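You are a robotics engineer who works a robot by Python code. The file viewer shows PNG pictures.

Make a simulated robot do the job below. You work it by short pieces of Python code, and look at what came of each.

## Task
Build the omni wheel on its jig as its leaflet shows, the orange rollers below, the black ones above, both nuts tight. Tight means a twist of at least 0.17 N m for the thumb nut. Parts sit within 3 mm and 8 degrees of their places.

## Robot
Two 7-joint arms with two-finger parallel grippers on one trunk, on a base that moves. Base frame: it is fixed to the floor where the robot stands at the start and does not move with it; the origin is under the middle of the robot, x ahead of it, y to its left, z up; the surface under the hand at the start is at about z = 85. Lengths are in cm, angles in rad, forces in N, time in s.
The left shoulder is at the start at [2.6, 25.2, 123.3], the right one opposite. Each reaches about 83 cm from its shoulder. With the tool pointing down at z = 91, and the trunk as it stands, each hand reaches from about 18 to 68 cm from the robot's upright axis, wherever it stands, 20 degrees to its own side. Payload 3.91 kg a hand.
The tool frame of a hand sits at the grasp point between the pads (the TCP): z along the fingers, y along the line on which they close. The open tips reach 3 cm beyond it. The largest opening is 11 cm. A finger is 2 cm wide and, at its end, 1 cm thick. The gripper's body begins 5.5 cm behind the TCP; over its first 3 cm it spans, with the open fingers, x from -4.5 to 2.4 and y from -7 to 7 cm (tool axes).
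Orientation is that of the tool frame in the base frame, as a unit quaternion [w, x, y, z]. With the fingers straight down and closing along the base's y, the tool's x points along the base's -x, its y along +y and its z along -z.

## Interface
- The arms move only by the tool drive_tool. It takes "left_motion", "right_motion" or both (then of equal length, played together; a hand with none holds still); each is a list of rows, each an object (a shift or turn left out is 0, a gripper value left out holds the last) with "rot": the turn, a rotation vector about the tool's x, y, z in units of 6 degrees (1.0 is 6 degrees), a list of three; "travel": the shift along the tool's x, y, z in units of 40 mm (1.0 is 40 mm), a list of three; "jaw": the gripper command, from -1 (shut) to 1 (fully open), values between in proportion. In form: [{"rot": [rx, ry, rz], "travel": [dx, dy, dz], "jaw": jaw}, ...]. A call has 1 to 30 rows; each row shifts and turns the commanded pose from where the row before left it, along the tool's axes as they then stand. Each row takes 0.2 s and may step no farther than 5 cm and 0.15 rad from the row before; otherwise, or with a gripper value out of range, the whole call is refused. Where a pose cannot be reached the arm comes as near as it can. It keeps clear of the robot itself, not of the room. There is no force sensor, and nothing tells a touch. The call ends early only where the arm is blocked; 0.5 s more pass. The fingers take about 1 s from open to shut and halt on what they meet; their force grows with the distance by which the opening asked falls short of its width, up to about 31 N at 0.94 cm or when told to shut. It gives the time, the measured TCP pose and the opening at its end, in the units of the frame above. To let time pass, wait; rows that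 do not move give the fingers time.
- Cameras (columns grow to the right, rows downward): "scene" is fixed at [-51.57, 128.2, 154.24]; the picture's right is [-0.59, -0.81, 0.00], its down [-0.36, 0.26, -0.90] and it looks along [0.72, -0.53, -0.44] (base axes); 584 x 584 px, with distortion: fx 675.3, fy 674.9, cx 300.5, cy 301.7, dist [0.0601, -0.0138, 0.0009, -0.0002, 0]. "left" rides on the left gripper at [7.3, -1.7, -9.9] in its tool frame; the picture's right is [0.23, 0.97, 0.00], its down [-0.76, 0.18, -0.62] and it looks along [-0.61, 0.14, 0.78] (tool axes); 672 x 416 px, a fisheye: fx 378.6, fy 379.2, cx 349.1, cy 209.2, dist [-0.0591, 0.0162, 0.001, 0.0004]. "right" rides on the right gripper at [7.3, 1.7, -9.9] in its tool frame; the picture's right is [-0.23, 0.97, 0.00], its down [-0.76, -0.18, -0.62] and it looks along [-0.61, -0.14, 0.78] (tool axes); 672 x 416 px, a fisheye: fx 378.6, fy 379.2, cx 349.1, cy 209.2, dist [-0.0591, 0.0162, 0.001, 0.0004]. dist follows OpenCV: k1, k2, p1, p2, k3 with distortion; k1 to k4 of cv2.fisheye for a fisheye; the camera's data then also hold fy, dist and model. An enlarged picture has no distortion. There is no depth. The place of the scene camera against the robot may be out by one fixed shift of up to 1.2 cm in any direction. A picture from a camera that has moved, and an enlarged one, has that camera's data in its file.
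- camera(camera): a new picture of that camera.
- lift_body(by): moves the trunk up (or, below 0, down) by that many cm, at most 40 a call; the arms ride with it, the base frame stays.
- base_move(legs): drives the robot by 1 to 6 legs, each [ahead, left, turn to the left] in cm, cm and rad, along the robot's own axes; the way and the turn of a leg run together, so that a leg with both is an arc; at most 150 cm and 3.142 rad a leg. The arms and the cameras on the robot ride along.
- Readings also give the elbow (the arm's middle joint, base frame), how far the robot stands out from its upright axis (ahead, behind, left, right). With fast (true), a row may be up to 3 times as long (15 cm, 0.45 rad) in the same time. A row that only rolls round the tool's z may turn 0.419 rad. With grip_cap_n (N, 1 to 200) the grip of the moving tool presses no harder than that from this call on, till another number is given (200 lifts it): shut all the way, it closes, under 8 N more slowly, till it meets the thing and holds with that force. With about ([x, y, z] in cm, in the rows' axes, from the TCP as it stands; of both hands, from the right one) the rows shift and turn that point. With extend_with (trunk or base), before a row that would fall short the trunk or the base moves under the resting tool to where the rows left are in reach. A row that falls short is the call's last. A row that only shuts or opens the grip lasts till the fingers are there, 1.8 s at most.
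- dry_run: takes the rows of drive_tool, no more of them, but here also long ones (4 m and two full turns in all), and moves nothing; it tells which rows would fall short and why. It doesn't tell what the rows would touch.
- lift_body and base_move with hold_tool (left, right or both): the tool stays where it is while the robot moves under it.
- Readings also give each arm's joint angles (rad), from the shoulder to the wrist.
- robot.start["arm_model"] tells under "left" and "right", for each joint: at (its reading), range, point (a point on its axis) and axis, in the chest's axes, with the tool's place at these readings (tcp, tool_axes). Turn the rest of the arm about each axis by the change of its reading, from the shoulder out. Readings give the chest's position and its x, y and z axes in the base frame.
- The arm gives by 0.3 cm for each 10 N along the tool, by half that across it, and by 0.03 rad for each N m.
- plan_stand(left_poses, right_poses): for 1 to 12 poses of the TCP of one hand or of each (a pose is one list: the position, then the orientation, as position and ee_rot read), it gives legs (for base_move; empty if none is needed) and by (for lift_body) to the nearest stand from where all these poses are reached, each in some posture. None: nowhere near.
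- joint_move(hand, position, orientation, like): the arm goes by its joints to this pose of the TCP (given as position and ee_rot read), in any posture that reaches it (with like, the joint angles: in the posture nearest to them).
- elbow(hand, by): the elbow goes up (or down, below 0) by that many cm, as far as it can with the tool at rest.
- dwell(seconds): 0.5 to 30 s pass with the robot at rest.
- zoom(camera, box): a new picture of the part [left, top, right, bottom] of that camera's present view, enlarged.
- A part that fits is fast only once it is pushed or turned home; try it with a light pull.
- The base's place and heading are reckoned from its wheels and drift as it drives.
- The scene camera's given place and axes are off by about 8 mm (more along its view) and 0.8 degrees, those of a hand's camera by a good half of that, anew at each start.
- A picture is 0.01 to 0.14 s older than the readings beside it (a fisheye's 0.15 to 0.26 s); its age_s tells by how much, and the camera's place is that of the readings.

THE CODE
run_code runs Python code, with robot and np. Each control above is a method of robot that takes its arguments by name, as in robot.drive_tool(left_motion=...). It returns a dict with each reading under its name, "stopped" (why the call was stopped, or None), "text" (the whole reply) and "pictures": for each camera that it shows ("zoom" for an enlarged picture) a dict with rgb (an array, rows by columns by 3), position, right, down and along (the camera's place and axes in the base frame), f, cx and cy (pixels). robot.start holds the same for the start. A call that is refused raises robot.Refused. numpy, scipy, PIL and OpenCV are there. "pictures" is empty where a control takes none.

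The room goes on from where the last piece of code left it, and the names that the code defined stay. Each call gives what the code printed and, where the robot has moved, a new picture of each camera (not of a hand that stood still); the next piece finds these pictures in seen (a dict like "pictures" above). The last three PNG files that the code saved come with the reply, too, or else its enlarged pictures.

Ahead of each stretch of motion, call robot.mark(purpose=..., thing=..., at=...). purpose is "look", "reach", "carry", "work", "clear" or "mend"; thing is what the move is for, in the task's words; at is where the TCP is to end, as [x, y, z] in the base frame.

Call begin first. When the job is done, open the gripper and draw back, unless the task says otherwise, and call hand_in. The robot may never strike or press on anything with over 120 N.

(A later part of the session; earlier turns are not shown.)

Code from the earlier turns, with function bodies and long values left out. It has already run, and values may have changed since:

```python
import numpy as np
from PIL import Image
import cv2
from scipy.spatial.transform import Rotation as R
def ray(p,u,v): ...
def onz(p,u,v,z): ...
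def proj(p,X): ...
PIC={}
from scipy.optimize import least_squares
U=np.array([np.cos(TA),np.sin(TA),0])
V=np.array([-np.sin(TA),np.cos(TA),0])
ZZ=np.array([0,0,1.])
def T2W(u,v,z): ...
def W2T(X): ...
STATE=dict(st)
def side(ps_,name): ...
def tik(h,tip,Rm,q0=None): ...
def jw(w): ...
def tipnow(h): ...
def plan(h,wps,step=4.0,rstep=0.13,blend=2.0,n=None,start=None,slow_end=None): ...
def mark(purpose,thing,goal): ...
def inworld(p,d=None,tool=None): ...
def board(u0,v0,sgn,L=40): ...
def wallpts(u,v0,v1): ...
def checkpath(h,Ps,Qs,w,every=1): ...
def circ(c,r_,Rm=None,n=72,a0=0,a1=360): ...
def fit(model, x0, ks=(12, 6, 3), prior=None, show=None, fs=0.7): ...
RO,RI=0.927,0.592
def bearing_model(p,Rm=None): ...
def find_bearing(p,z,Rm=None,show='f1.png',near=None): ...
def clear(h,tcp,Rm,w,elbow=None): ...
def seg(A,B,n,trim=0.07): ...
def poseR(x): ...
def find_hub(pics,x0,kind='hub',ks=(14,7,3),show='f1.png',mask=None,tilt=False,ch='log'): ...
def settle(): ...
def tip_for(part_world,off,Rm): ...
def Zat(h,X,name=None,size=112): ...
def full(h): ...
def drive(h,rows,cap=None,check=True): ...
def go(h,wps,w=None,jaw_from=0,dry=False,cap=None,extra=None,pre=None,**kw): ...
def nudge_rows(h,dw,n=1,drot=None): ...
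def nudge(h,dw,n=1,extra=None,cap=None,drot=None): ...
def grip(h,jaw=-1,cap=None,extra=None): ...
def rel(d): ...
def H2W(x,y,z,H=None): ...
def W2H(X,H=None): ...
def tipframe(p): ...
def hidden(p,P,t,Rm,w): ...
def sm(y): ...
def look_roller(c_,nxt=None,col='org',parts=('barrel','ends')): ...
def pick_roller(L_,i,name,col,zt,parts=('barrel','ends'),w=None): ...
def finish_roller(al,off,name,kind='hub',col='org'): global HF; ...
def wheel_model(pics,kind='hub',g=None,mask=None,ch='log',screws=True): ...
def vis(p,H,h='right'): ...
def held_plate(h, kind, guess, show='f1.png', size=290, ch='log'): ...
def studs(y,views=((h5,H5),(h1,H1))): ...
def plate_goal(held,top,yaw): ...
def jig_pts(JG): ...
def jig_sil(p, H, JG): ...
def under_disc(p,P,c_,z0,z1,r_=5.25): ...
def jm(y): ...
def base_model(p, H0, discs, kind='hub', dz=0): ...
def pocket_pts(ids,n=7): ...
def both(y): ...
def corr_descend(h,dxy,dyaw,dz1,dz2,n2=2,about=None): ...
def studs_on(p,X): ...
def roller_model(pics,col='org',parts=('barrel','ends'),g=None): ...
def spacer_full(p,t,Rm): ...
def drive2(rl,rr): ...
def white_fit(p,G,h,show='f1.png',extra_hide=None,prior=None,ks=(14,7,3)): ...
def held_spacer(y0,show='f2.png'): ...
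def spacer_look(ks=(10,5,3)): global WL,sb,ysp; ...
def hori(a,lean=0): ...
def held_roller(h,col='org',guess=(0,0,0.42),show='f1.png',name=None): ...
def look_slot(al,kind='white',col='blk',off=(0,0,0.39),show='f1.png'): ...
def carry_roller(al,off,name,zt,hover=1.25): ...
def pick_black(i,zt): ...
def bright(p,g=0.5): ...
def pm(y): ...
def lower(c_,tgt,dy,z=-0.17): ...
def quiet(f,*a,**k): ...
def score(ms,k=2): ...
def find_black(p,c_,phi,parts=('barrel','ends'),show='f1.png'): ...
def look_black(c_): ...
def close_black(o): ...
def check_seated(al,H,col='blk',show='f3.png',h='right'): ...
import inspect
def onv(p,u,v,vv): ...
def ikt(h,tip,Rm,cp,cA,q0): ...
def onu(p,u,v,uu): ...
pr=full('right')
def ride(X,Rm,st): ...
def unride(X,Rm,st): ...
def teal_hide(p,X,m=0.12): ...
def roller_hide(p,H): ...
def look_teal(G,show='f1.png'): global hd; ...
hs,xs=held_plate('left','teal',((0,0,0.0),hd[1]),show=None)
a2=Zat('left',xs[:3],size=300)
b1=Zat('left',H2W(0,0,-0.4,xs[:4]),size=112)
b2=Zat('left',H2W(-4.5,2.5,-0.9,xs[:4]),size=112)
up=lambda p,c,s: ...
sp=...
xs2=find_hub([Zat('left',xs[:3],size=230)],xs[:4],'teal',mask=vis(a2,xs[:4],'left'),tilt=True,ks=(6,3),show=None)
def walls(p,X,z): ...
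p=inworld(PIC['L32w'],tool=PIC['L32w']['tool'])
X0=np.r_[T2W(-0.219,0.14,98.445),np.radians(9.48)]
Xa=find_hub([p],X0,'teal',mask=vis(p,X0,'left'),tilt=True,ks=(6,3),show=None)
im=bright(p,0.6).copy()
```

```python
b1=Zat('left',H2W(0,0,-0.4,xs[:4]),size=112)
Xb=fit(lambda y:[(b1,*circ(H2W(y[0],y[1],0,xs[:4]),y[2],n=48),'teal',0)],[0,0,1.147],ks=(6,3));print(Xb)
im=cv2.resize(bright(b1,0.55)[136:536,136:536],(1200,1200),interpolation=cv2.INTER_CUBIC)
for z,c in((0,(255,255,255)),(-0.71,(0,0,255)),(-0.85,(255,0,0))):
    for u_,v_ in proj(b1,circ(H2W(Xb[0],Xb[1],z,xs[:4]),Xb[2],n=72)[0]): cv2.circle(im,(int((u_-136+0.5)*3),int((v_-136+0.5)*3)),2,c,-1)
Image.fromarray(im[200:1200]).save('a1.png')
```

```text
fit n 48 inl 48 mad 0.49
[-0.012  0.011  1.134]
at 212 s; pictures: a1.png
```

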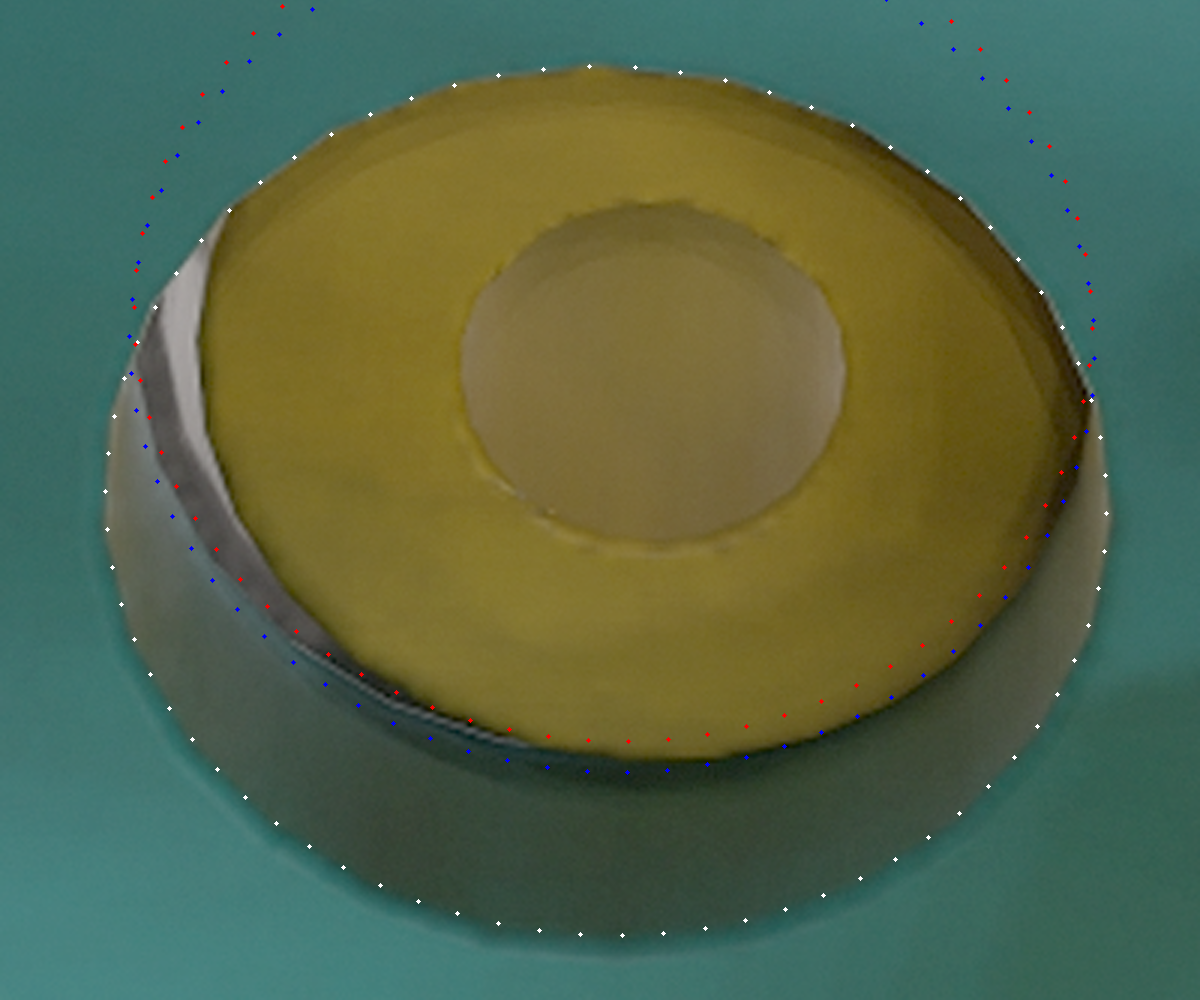

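```python
TF=xs2[:4].copy()
wp=lambda n:inworld(PIC[n],tool=PIC[n]['tool'])
p=wp('L32w');print('easel corner',W2T(onz(p,355,503,85.1)),'base plate edge',W2T(onz(p,400,640,85.0)),'board near corner',W2T(onz(p,580,398,85.3)))
b=wp('R30b');n1=wp('R30n')
print('walker board corners',W2T(onz(b,295,328,85.3)),W2T(onz(b,467,135,85.3)),'base plate corner',W2T(onz(b,273,513,85)),'servo',W2T(onz(b,648,148,85)))
print('wall',W2T(onz(n1,400,580,84.95)),W2T(onz(n1,668,365,84.95)))
# easel's left edge: two points on it from R30n, on the plane v=-3.2
for uv in((2,325),(392,575)): print(onv(n1,*uv,-3.3))
OBS={'omni':board(14.5,-3.0,-1),'walker':board(26,63.6,-1),'wall':wallpts(45.2,-20,30)}
t,Rm=tipnow('left');B1=T2W(31.46,4.06,85.65)
wps=[(t+5*ZZ,Rm),(T2W(20,6.5,96),hori(-20)),(B1+5*ZZ+0.6*V,hori(-15)),(B1+1.6*ZZ,hori(-15))]
Ps,Qs=go('left',wps,w=3.6,jaw_from=3,blend=3,dry=True);checkpath('left',Ps,Qs,3.6)
print(clear('left',B1+2.6*ZZ,hori(-15),3.6))
```

```text
easel corner [14.221 -1.444 85.1  ] base plate edge [25.311 -1.522 85.   ] board near corner [11.07   9.422 85.3  ]
walker board corners [28.083  4.015 85.3  ] [28.054  9.506 85.3  ] base plate corner [33.159 -1.38  85.   ] servo [33.384 10.711 85.   ]
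wall [46.241 -9.431 84.95 ] [45.918  0.616 84.95 ]
[21.834 -3.3   87.863]
[27.666 -3.3   96.337]
12 rows: every row is in reach
1 0.0 {'omni': ('fing', 15.4), 'walker': ('fore', 13.6), 'wall': ('fore', 18.9)}
2 0.0 {'omni': ('fing', 16.3), 'walker': ('fore', 14.2), 'wall': ('fore', 18.9)}
3 0.0 {'omni': ('fing', 14.2), 'walker': ('fore', 13.5), 'wall': ('fore', 18.2)}
4 0.0 {'omni': ('fing', 11.5), 'walker': ('fore', 12.8), 'wall': ('fore', 17.7)}
5 0.0 {'omni': ('fing', 8.7), 'walker': ('fore', 12.3), 'wall': ('fore', 17.8)}
6 0.0 {'omni': ('fing', 6.4), 'walker': ('fore', 12.1), 'wall': ('fore', 18.1)}
7 0.0 {'omni': ('body', 5.4), 'walker': ('fore', 11.9), 'wall': ('fore', 17.8)}
8 0.0 {'omni': ('body', 2.9), 'walker': ('fore', 11.4), 'wall': ('wrist', 16.1)}
9 0.0 {'omni': ('body', 2.5), 'walker': ('fore', 9.5), 'wall': ('wrist', 12.6)}
10 0.0 {'omni': ('wrist', 2.2), 'walker': ('fore', 7.8), 'wall': ('wrist', 9.0)}
11 0.0 {'omni': ('wrist', 1.9), 'walker': ('fore', 6.8), 'wall': ('wrist', 7.9)}
12 0.0 {'omni': ('wrist', 1.9), 'walker': ('fore', 6.5), 'wall': ('wrist', 7.9)}
{'omni': ('wrist', 2.4), 'walker': ('body', 13.4), 'wall': ('wrist', 7.9)}
at 212 s; pictures: scene
```

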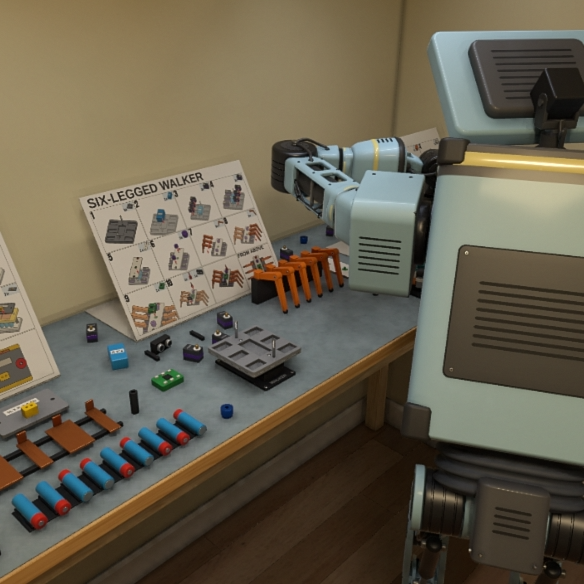

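```python
pl=full('left');e1=Zat('left',T2W(18,-1.5,90),size=150)
side([cv2.resize(bright(pr,0.7)[100:316,456:672],(672,672),interpolation=cv2.INTER_CUBIC),bright(e1,0.7)],'a1.png')
z3=robot.zoom(camera='scene',box=[380,100,480,200])['pictures']['zoom'];Image.fromarray(z3['rgb']).save('a2.png')
print([k for k in PIC if k.startswith(('R0','L0','R1','R2'))])
```

```text
['L0jig', 'R0jig', 'R0or0', 'L0or0', 'L0b1', 'L0yel', 'L0white', 'L0teal', 'R1cor', 'R2b', 'R10h', 'R11h', 'R11b', 'R12h', 'R12b', 'R13h', 'R13b', 'R14h', 'R14b', 'R15r', 'R15r1', 'R16r', 'R21w', 'R22w', 'R23h', 'R23h2', 'R23h3', 'R24h3', 'R25s', 'R26s', 'R28k']
at 212 s; pictures: a1.png, a2.png
```

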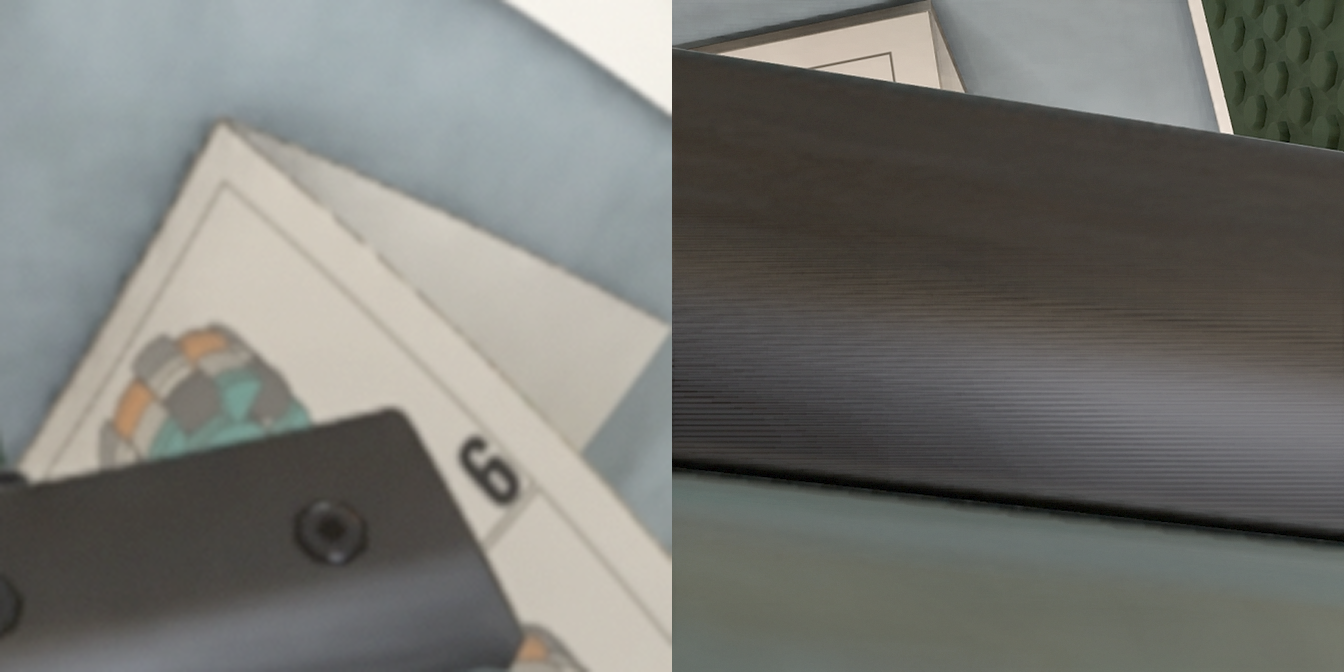

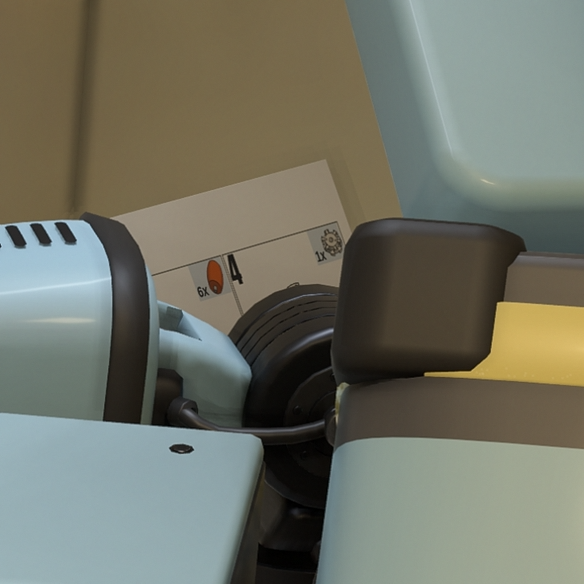

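```python
k=216/672
obs=[(pr,(456+226*k,100+121*k)),(pr,(456+450*k,100+326*k)),(pr,(456+668*k,100+545*k)),(n1,(2,325)),(n1,(392,575)),(n1,(530,668)),(p,(355,505)),(p,(372,638))]
def res(y):
    A_=T2W(y[0],y[1],85.1);d_=y[2]*U+y[3]*V+ZZ;out=[]
    for q,uv in obs:
        o,d=ray(q,*uv);n_=np.cross(d,d_);out.append((A_-o)@n_/np.linalg.norm(n_))
    return np.r_[out,(y[0]-14.2)*0.5]
s=least_squares(res,[14.2,-1.5,0.56,0]);print(s.x,s.fun.round(2),'top',np.array([s.x[0],s.x[1],85.1])+26.5*np.array([s.x[2],s.x[3],1]))
print(W2T(onz(pr,456+226*k,100+121*k,85.1)),W2T(onz(pr,456+670*k,100+325*k,85.0)))
```

```text
[14.142 -1.588  0.868 -0.071] [-0.02 -0.07  0.17 -0.19  0.   -0.01  0.14 -0.02 -0.03] top [ 37.155  -3.467 111.6  ]
[14.162 -1.617 85.1  ] [33.249 -1.169 85.   ]
at 212 s; pictures: none, as the robot has not moved
```

```python
OBS={'omni':board(14.2,-1.3,-1),'walker':board(26,63.6,-1),'wall':wallpts(45.2,-20,30)}
t,Rm=tipnow('left');RB=hori(-60,5)
wps=[(t+5*ZZ,Rm),(T2W(19,8.5,95.5),hori(-50,3)),(B1+5*ZZ+2.5*V-1*U,RB),(B1+1.5*ZZ,RB)]
Ps,Qs=go('left',wps,w=3.2,jaw_from=3,blend=3,dry=True);checkpath('left',Ps,Qs,3.2)
print([W2T(P_+Q_.apply([0,0,3])).round(1) for P_,Q_ in zip(Ps,Qs)])
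print(clear('left',B1+2.6*ZZ,RB,3.2));tik('left',B1-0.4*ZZ,RB)
```

```text
12 rows: every row is in reach
1 0.0 {'omni': ('fing', 14.5), 'walker': ('fore', 13.6), 'wall': ('fore', 18.9)}
2 0.0 {'omni': ('fing', 15.5), 'walker': ('fore', 14.2), 'wall': ('fore', 18.9)}
3 0.0 {'omni': ('fing', 13.2), 'walker': ('fore', 13.3), 'wall': ('fore', 18.1)}
4 0.0 {'omni': ('fing', 10.9), 'walker': ('fore', 12.5), 'wall': ('fore', 17.7)}
5 0.0 {'omni': ('fing', 9.0), 'walker': ('fore', 12.1), 'wall': ('fore', 18.0)}
6 0.0 {'omni': ('fing', 7.6), 'walker': ('fore', 11.9), 'wall': ('fore', 18.7)}
7 0.0 {'omni': ('bulge', 6.2), 'walker': ('fore', 11.8), 'wall': ('fore', 18.5)}
8 0.0 {'omni': ('bulge', 4.5), 'walker': ('fore', 11.7), 'wall': ('body', 16.6)}
9 0.0 {'omni': ('body', 3.9), 'walker': ('fore', 9.5), 'wall': ('body', 12.9)}
10 0.0 {'omni': ('wrist', 3.5), 'walker': ('fore', 7.4), 'wall': ('body', 9.5)}
11 0.0 {'omni': ('wrist', 2.2), 'walker': ('fore', 6.5), 'wall': ('body', 8.3)}
12 0.0 {'omni': ('wrist', 1.7), 'walker': ('fore', 6.2), 'wall': ('body', 8.0)}
[array([ 0.3,  0.9, 92. ]), array([ 0.3,  0.9, 93.4]), array([ 0.8,  1.1, 96.3]), array([ 4.4,  2.5, 96.7]), array([ 8.1,  4. , 96.4]), array([11.8,  5.6, 96.1]), array([15.5,  7.1, 95.8]), array([19.2,  8.1, 95.2]), array([23. ,  7.8, 93.8]), array([26.6,  7.2, 92.3]), array([30. ,  6.4, 90.5]), array([31.1,  4.8, 88.3]), array([31.5,  4.1, 87.2])]
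{'omni': ('wrist', 1.9), 'walker': ('cam', 12.3), 'wall': ('body', 7.9)}
left 0.0 [ 2.07  1.16 -1.73  1.47 -1.58  1.34 -2.8 ] elbow [ 21.4  34.9 111.6] wrist [ 30.5   5.7 107.2]
at 212 s; pictures: scene
```

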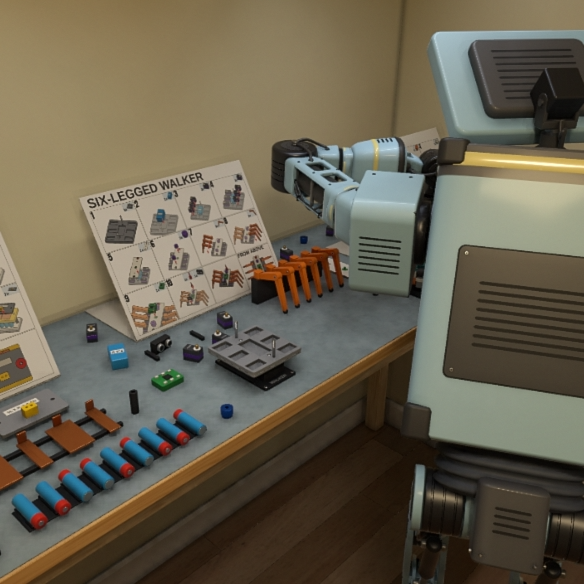

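```python
RB=hori(-60,6)
wps=[(t+5*ZZ,Rm),(T2W(19,8.8,95.5),hori(-50,4)),(B1+5*ZZ+2.8*V-1*U,RB),(B1+1.4*ZZ,RB)]
mark('reach','second bearing',(B1-0.4*ZZ,RB))
go('left',wps,w=3.2,jaw_from=2,blend=3);settle()
a=Zat('left',B1,'L33b',size=112);c=find_bearing(a,85.65);t,Rm=tipframe(a);print(W2T(c),'in tip frame',Rm.inv().apply(c-t).round(3))
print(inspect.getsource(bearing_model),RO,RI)
```

```text
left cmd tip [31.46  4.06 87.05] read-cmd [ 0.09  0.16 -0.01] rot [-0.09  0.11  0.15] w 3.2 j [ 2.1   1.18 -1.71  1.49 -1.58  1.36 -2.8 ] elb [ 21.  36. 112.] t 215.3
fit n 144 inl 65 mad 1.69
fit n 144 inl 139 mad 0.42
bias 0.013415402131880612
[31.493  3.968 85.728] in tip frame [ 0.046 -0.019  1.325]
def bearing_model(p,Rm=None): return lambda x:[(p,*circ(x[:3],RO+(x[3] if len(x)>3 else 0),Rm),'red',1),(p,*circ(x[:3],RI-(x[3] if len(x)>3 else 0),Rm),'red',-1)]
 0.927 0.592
at 216 s; pictures: scene, left, f1.png
```

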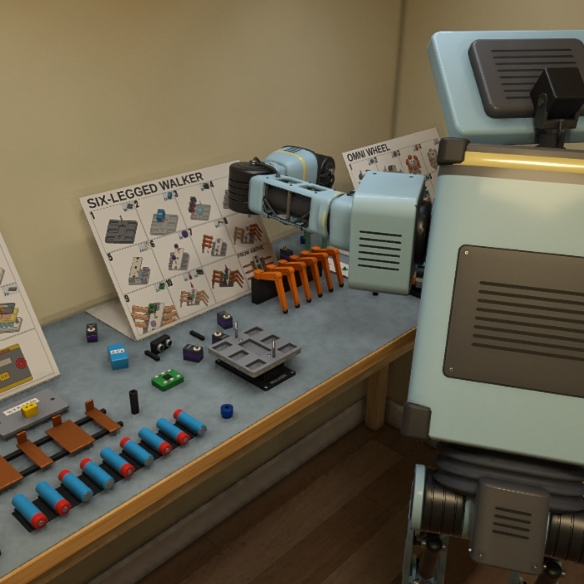

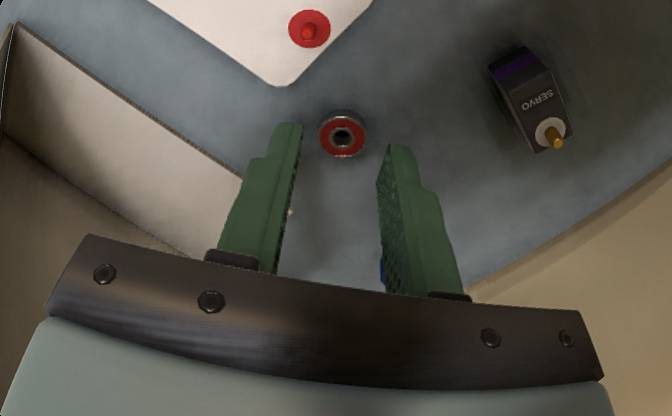

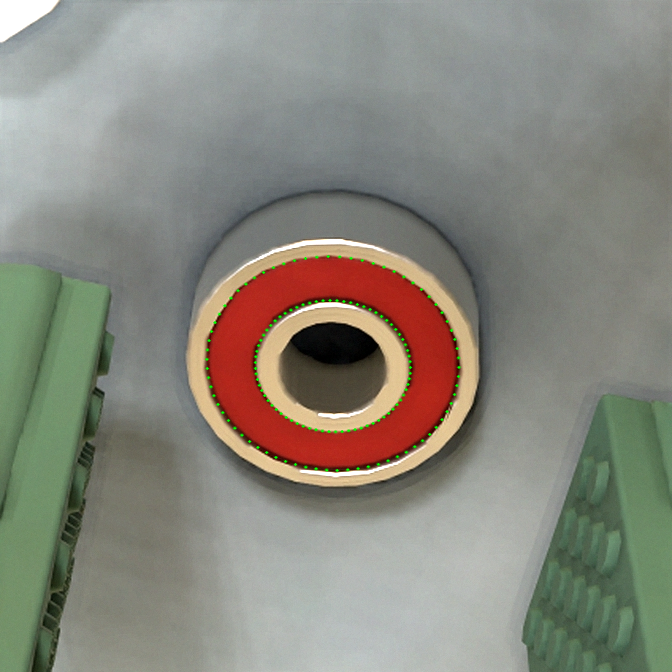

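```python
t,Rm=tipnow('left');goal=c-0.40*ZZ
mark('reach','second bearing',(goal,Rm))
corr_descend('left',(goal-t),0,0.6,t[2]-goal[2],n2=2)
a=Zat('left',c,size=112);c2=find_bearing(a,c[2]);t,Rm=tipframe(a);print(W2T(c2),'rel tip (world)',rel(c2-t).round(3),'tip frame',Rm.inv().apply(c2-t).round(3))
```

```text
left cmd tip [31.49  3.97 85.33] read-cmd [ 0.12  0.17 -0.  ] rot [-0.03 -0.04  0.16] w 3.2 j [ 2.06  1.17 -1.72  1.48 -1.59  1.33 -2.8 ] elb [ 21.  35. 111.] t 216.7
fit n 144 inl 69 mad 1.54
fit n 142 inl 124 mad 0.42
bias 0.014864326089920317
[31.476  4.016 85.666] rel tip (world) [-0.017  0.048  0.338] tip frame [ 0.014  0.01  -0.342]
at 217 s; pictures: scene, left, f1.png
```

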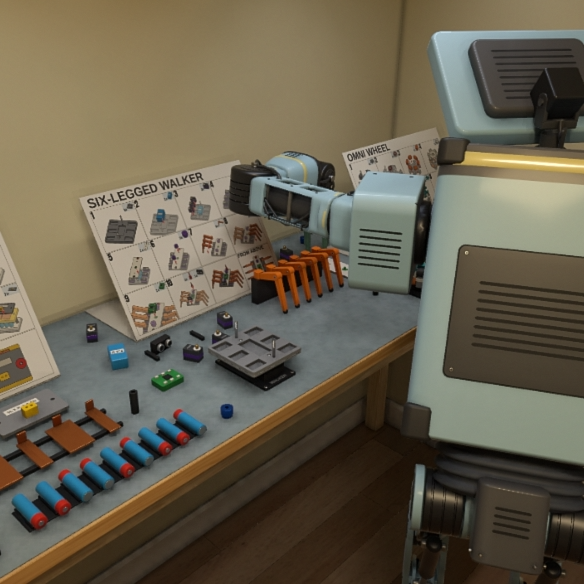

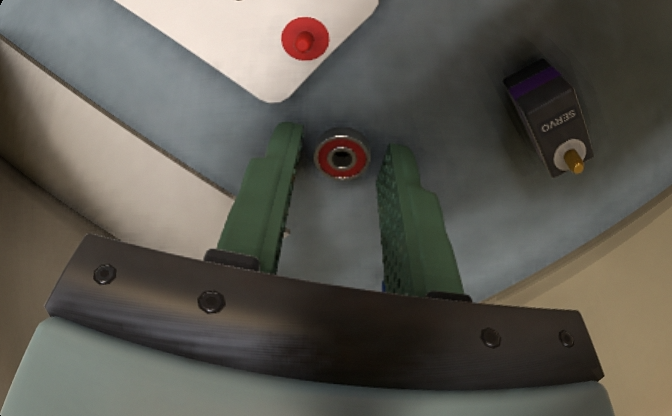

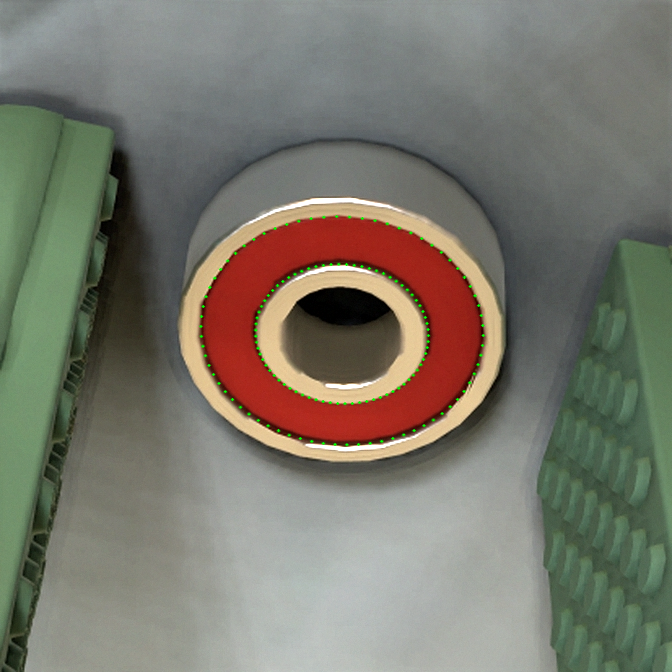

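```python
rows=nudge_rows('left',-0.07*ZZ,1,None);rows[0]['jaw']=-1.0
drive('left',rows+[{'jaw':-1.0}],cap=16);settle()
def held_bearing(guess,show='f1.png',tilt0=(0,0)):
    t,Rm=tipnow('left');a=Zat('left',t+Rm.apply(guess),size=112);t,Rm=tipframe(a);c0=t+Rm.apply(guess)
    def m(x):
        Rb=R.from_rotvec([x[4],x[5],0]);L_=bearing_model(a,Rb)(x[:4])
        o=np.array(a['position'])-x[:3];az=np.degrees(np.arctan2(o[1],o[0]))
        return L_+[(a,*circ(x[:3]+Rb.apply([0,0,-0.7]),1.1,Rb,n=20,a0=az-50,a1=az+50),'gray',0)][:0]
    x=fit(m,np.r_[c0,0.014,tilt0],ks=(15,8,3),show=show);o=Rm.inv().apply(x[:3]-t)
    print('held bearing',o.round(3),'tilt',np.degrees(x[4:]).round(1),'bias',x[3].round(3));return o,x
ob,xb=held_bearing((0.01,0,-0.42))
print(STATE['left_width'])
```

```text
left cmd tip [31.49  3.97 85.26] read-cmd [0.12 0.17 0.02] rot [-0.03 -0.04  0.16] w 2.08 j [ 2.06  1.17 -1.72  1.48 -1.59  1.32 -2.8 ] elb [ 21.  35. 111.] t 218.4
fit n 138 inl 125 mad 0.47
held bearing [-0.011 -0.01  -0.394] tilt [-0.4 -0.3] bias 0.015
2.08
at 219 s; pictures: scene, left, f1.png
```

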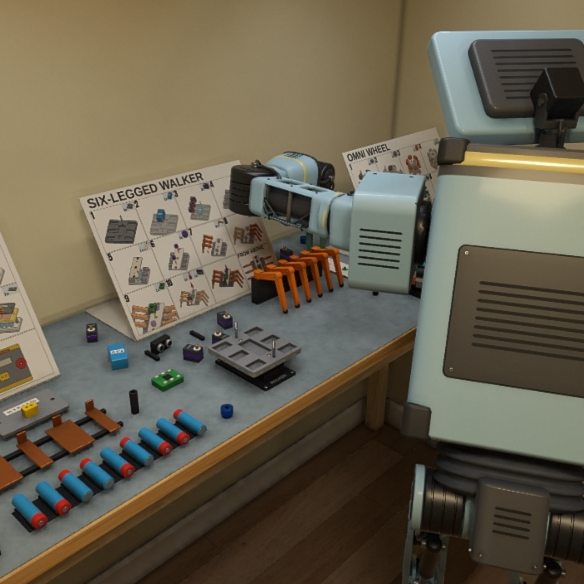

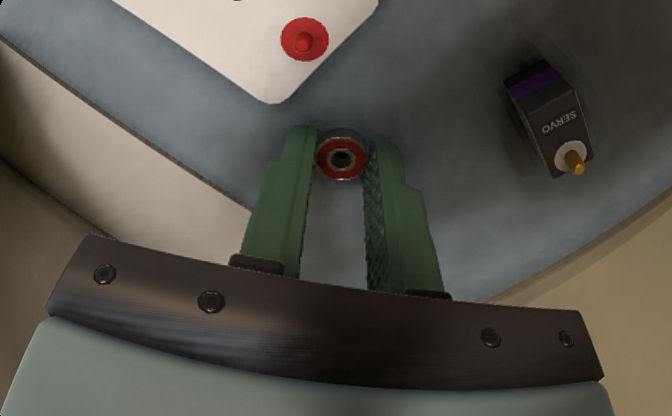

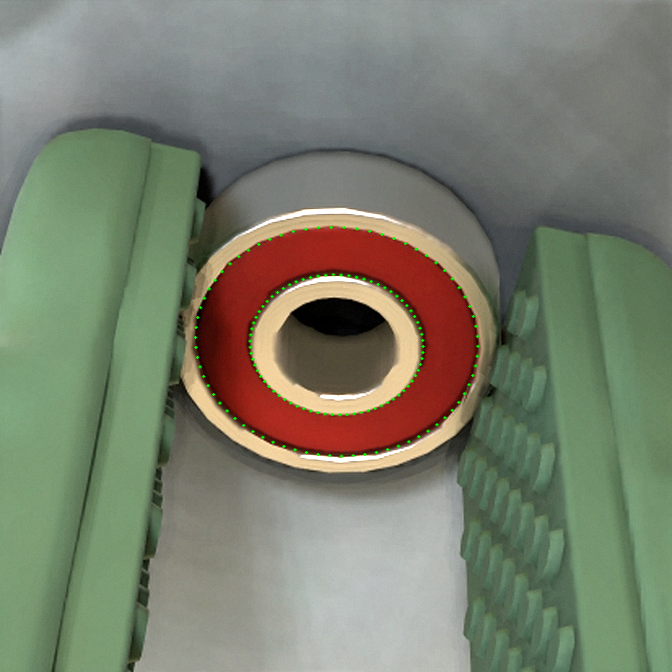

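```python
t,Rm=tipnow('left')
gh=tip_for(TF[:3]+1.7*ZZ,ob,RB)
wps=[(t+1.5*ZZ,RB),(B1+5*ZZ+2.8*V-1*U,RB),(T2W(19,8.8,95.5),RB),(gh+3.5*ZZ,RB),(gh,RB)]
Ps,Qs=plan('left',wps,blend=2.5);checkpath('left',Ps[:8],Qs[:8],2.2)
mark('carry','second bearing',(gh-1.3*ZZ,RB))
go('left',wps,blend=2.5);settle()
def teal_fit(G,extra=None,show='f2.png',size=290,pz=0.15):
    a=Zat('left',G[:3],size=size);t,Rm=tipframe(a);o=np.array(a['position'])
    def m(P):
        Wp=R.from_euler('z',G[3]).apply(P)+G[:3];v=~hidden(a,Wp,t,Rm,STATE['left_width'])
        for c_,z0,z1,r_ in [(H2W(0,s_*2.35,0,G),G[2]+0.15,G[2]+1.1,0.36) for s_ in(1,-1)]+(extra or []): v&=~under_disc(a,Wp,c_,z0,z1,r_)
        return v
    x=fit(wheel_model([a],'teal',mask=m,ch='teal'),G[:4],ks=(12,6,3),show=show,prior=lambda x:np.r_[np.full(3,(x[2]-G[2])/pz)]);print('teal',W2T(x[:3]),np.degrees(x[3]).round(2));return x
ob,xb=held_bearing(ob)
G=teal_fit(TF,[(xb[:3],xb[2]-0.7,xb[2],1.2)]);print('bearing - bore',rel(xb[:3]-G[:3]).round(3))
```

```text
1 0.0 {'omni': ('wrist', 2.0), 'walker': ('fore', 6.0), 'wall': ('body', 8.1)}
2 0.0 {'omni': ('wrist', 3.0), 'walker': ('fore', 6.6), 'wall': ('body', 8.6)}
3 0.0 {'omni': ('body', 4.5), 'walker': ('fore', 8.0), 'wall': ('body', 10.6)}
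4 0.0 {'omni': ('bulge', 4.8), 'walker': ('fore', 10.2), 'wall': ('body', 13.9)}
5 0.0 {'omni': ('bulge', 5.6), 'walker': ('fore', 11.8), 'wall': ('body', 17.4)}
6 0.0 {'omni': ('bulge', 7.6), 'walker': ('fore', 12.0), 'wall': ('fore', 19.0)}
7 0.0 {'omni': ('fing', 8.4), 'walker': ('fore', 12.0), 'wall': ('fore', 19.2)}
left cmd tip [ 0.43  0.83 93.47] read-cmd [0.02 0.12 0.03] rot [-0.03 -0.04  0.16] w 2.06 j [ 2.24  0.87 -1.64  2.22 -1.55  1.53 -1.77] elb [ 20.  26. 116.] t 221.9
fit n 133 inl 126 mad 0.36
held bearing [-0.012 -0.01  -0.4  ] tilt [-0.3 -0.4] bias 0.016
fit n 144 inl 117 mad 0.59
teal [ 0.361  0.856 92.076] 9.34
bearing - bore [ 0.044 -0.005  1.794]
at 222 s; pictures: scene, left, f1.png, f2.png
```

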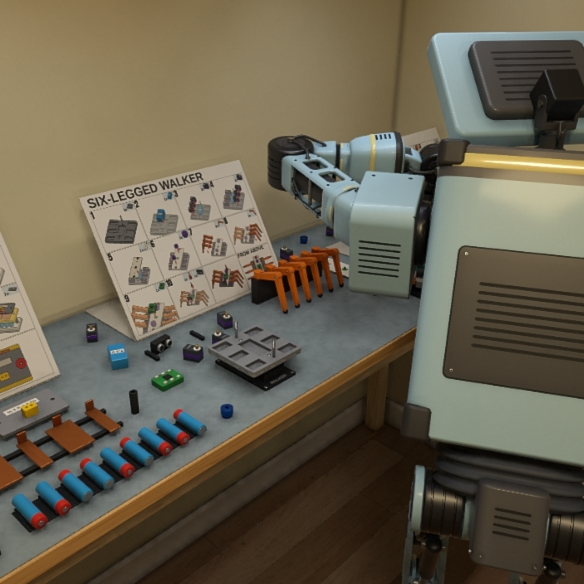

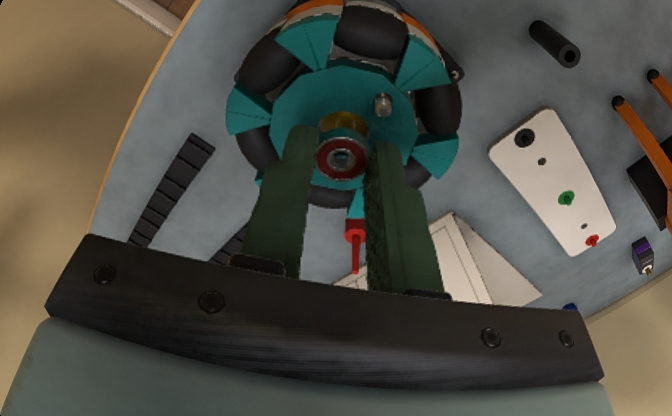

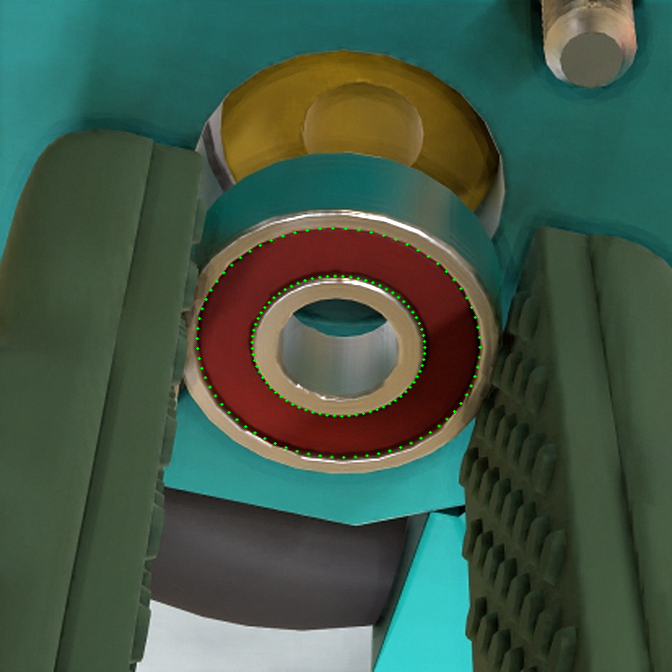

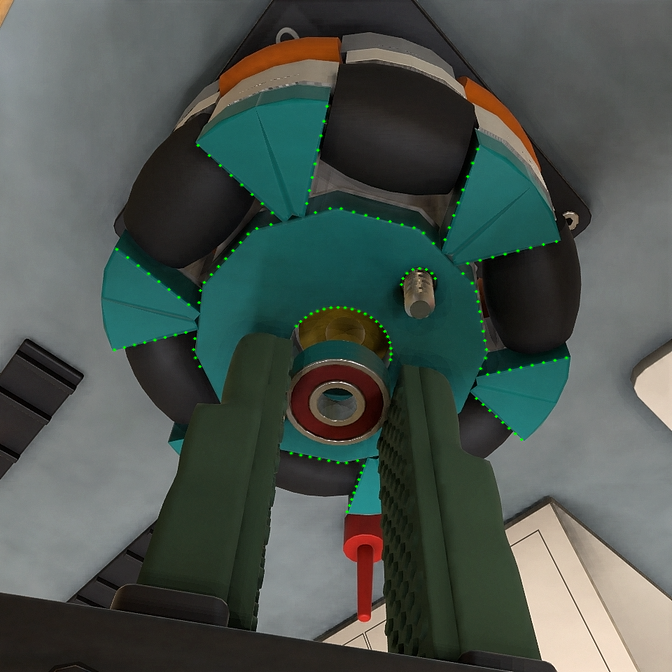

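```python
def teal_fit(G,extra=None,show='f2.png',size=290,pz=0.15,ch='log',ks=(8,5,3)):
    a=Zat('left',G[:3],size=size);t,Rm=tipframe(a);o=np.array(a['position'])
    def m(P):
        Wp=R.from_euler('z',G[3]).apply(P)+G[:3];v=~hidden(a,Wp,t,Rm,STATE['left_width'])
        for c_,z0,z1,r_ in [(H2W(0,s_*2.35,0,G),G[2]+0.15,G[2]+1.1,0.36) for s_ in(1,-1)]+(extra or []): v&=~under_disc(a,Wp,c_,z0,z1,r_)
        return v
    x=fit(wheel_model([a],'teal',mask=m,ch=ch),G[:4],ks=ks,show=show,prior=lambda x:np.r_[np.full(3,(x[2]-G[2])/pz)]);print('teal',W2T(x[:3]),np.degrees(x[3]).round(2));return x
G=teal_fit(TF,[(xb[:3],xb[2]-0.7,xb[2],1.2)],show=None);e=xb[:3]-G[:3];print('bearing - bore',rel(e).round(3))
corr_descend('left',-e,0,0.4,e[2]-0.92,n2=1)
ob,xb=held_bearing(ob)
G=teal_fit(G,[(xb[:3],xb[2]-0.7,xb[2],1.2)]);e=xb[:3]-G[:3];print('bearing - bore',rel(e).round(3))
```

```text
fit n 137 inl 133 mad 0.25
teal [ 0.399  0.836 92.004] 9.4
bearing - bore [0.005 0.015 1.866]
left cmd tip [ 0.42  0.81 92.52] read-cmd [0.12 0.16 0.08] rot [-0.03 -0.04  0.16] w 2.11 j [ 2.22  0.87 -1.65  2.22 -1.58  1.52 -1.76] elb [ 20.  26. 115.] t 223.1
fit n 131 inl 121 mad 0.45
held bearing [-0.02  -0.009 -0.386] tilt [-0.5 -0.7] bias 0.016
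fit n 127 inl 124 mad 0.27
teal [ 0.414  0.856 92.084] 9.48
bearing - bore [-0.009 -0.027  0.828]
at 224 s; pictures: scene, left, f1.png, f2.png
```

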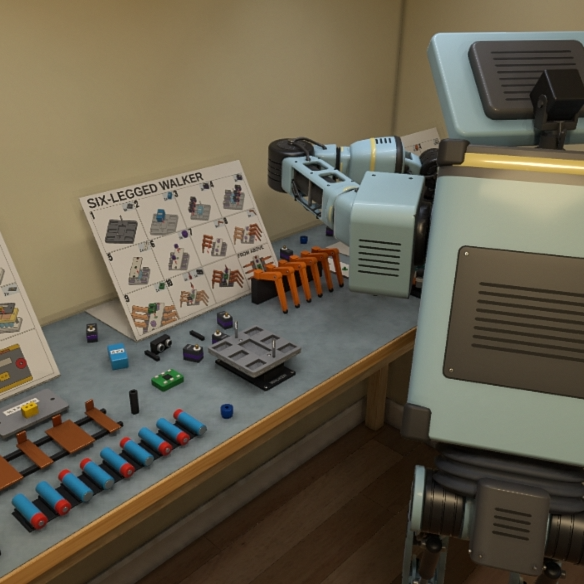

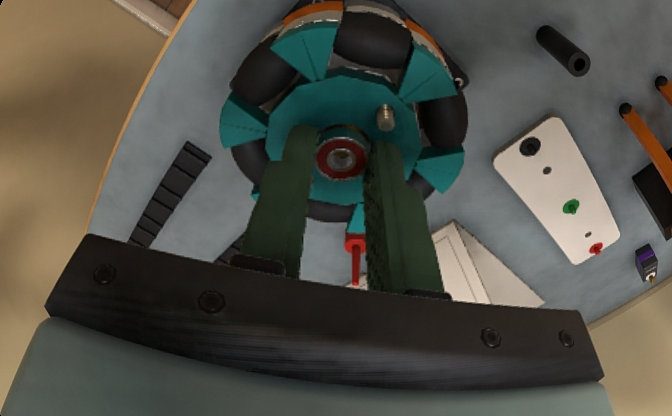

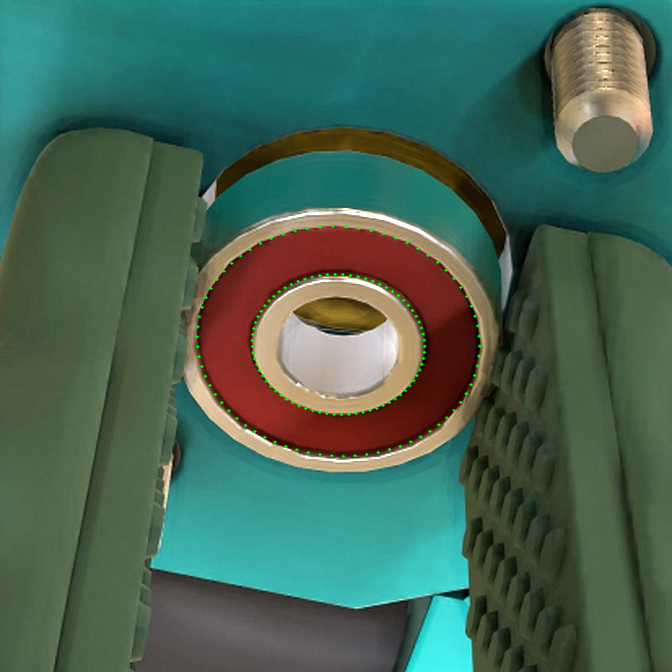

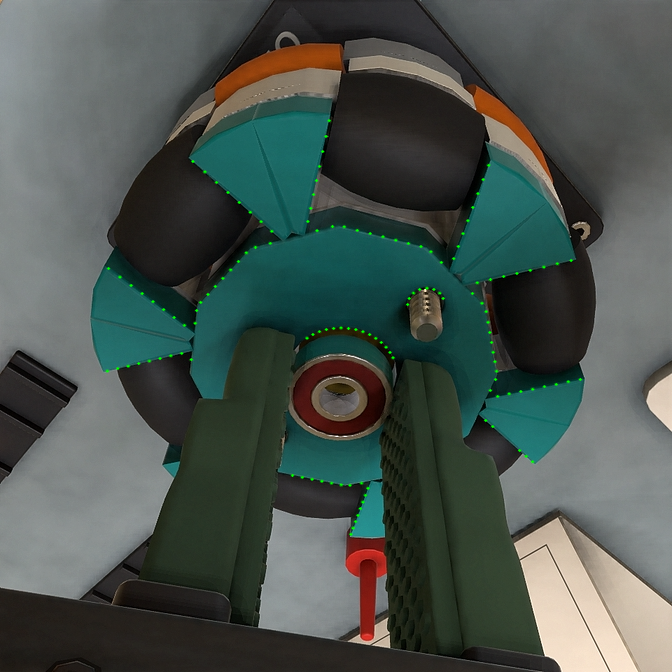

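```python
nudge('left',0.008*U+0.02*V-0.40*ZZ,2);settle()
ob,xb=held_bearing(ob)
G=teal_fit(G,[(xb[:3],xb[2]-0.5,xb[2],1.2)],show=None);e=xb[:3]-G[:3];print('bearing - bore',rel(e).round(3))
```

```text
left cmd tip [ 0.43  0.83 92.12] read-cmd [0.07 0.12 0.14] rot [-0.03 -0.04  0.16] w 2.11 j [ 2.21  0.87 -1.66  2.22 -1.59  1.51 -1.76] elb [ 20.  26. 115.] t 224.2
fit n 136 inl 124 mad 0.53
held bearing [ 0.032 -0.021 -0.449] tilt [0.  0.3] bias 0.006
fit n 110 inl 109 mad 0.26
teal [ 0.406  0.895 92.04 ] 9.4
bearing - bore [-0.034 -0.003  0.528]
at 225 s; pictures: scene, left, f1.png
```

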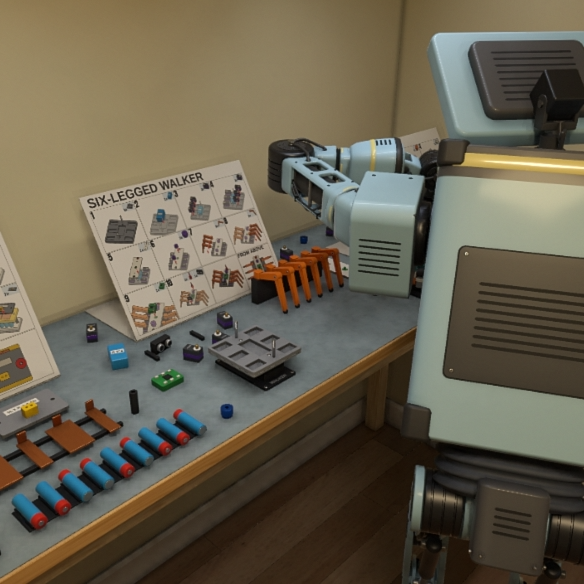

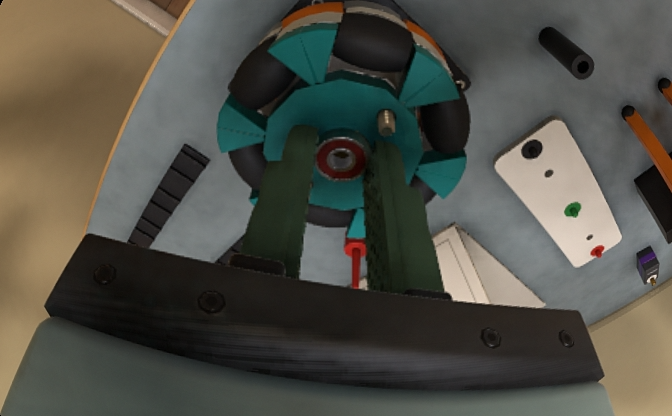

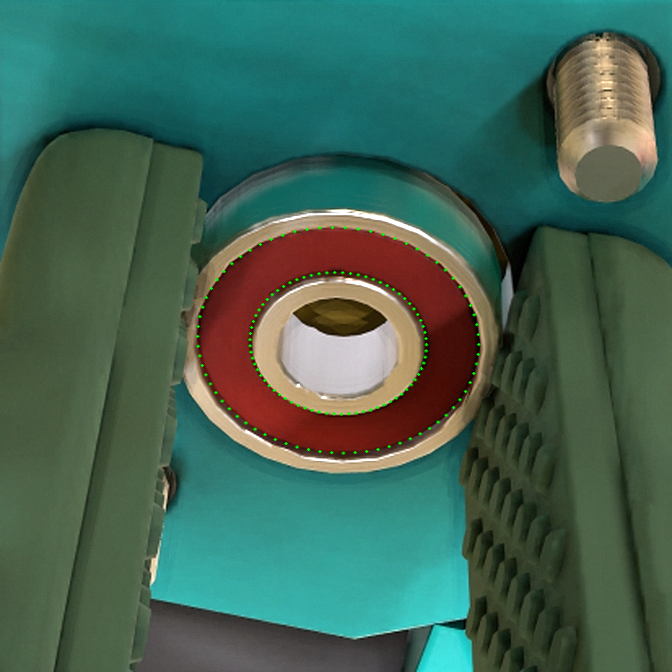

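```python
mark('clear','second bearing',tipnow('left'))
grip('left',jw(3.0));settle()
t,Rm=tipnow('left')
ob2,xb=held_bearing(Rm.inv().apply(G[:3]-t))
G=teal_fit(G,None,show='f2.png');e=xb[:3]-G[:3];print('bearing - bore',rel(e).round(3))
```

```text
left cmd tip [ 0.43  0.83 92.12] read-cmd [0.06 0.13 0.13] rot [-0.08 -0.15  0.16] w 2.93 j [ 2.21  0.87 -1.66  2.23 -1.59  1.51 -1.76] elb [ 20.  26. 115.] t 225.3
fit n 144 inl 138 mad 0.42
held bearing [ 0.017 -0.02   0.156] tilt [-0.  0.] bias 0.006
fit n 125 inl 101 mad 0.36
teal [ 0.419  0.849 92.036] 9.66
bearing - bore [-0.005 -0.025 -0.068]
at 226 s; pictures: scene, left, f1.png, f2.png
```

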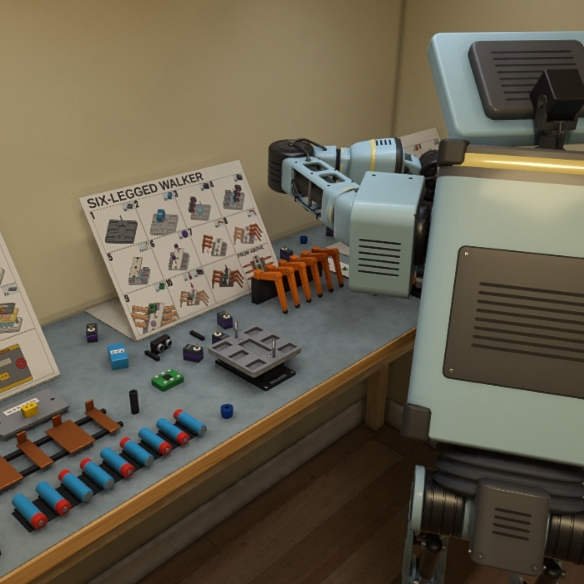

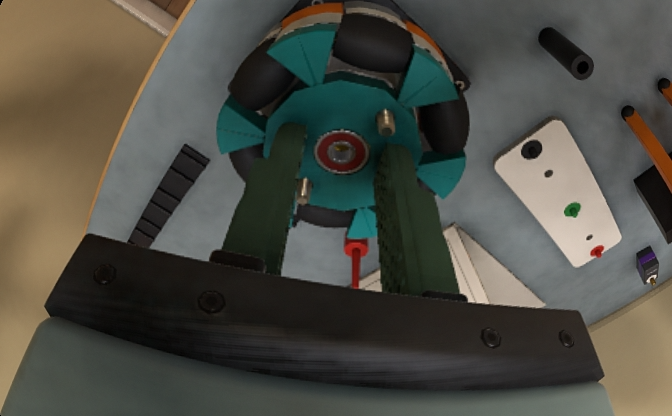

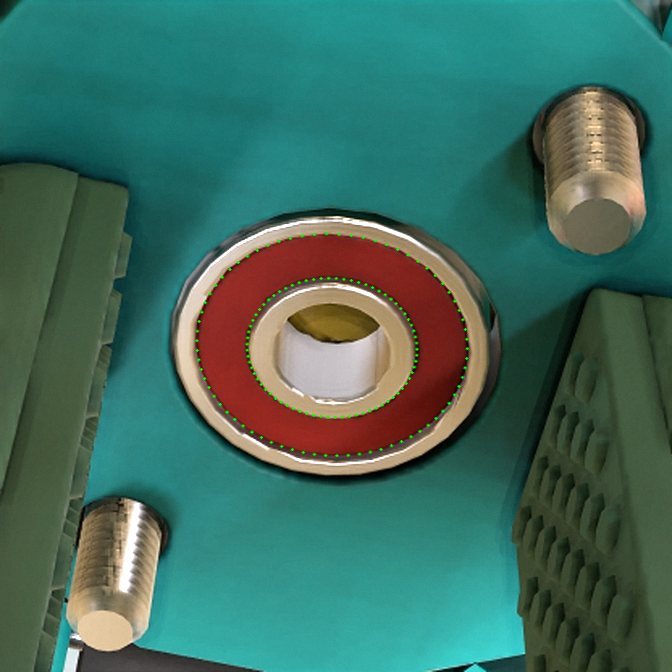

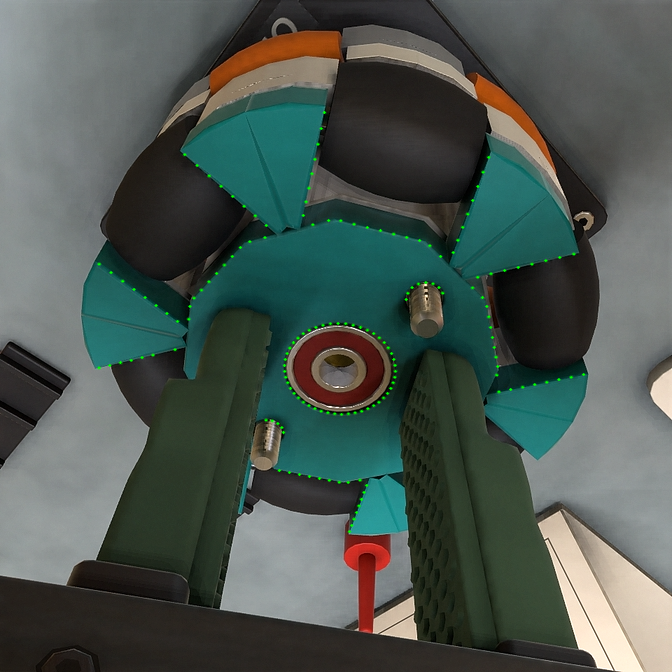

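```python
TF=G.copy();TF[2]=92.07
q=wp('L31n');Image.fromarray(cv2.resize(bright(q,0.5)[240:400,260:420],(960,960),interpolation=cv2.INTER_CUBIC)).save('a1.png')
def gon(c,Rf,ph,Rm=None,n=4,N=12):
    P=[];T=[];hl=Rf*np.tan(np.pi/N)
    for k in range(N):
        Rz=R.from_euler('z',ph+2*np.pi*k/N);s_=np.linspace(-0.7,0.7,n)*hl
        P.append(Rz.apply(np.c_[np.full(n,Rf),s_,0*s_]));T.append(np.tile(Rz.apply([0,1,0]),(n,1)))
    P=np.vstack(P);T=np.vstack(T)
    if Rm is not None:P=Rm.apply(P);T=Rm.apply(T)
    return P+np.array(c),T
pl=full('left')
print('wall',W2T(onz(pl,600,323,85.0)),W2T(onz(pl,668,290,85.0)))
Image.fromarray(cv2.resize(bright(pl,0.6)[230:370,532:672],(700,700),interpolation=cv2.INTER_CUBIC)).save('a2.png')
```

```text
wall [47.392  2.651 85.   ] [49.996 14.22  85.   ]
at 226 s; pictures: a1.png, a2.png
```

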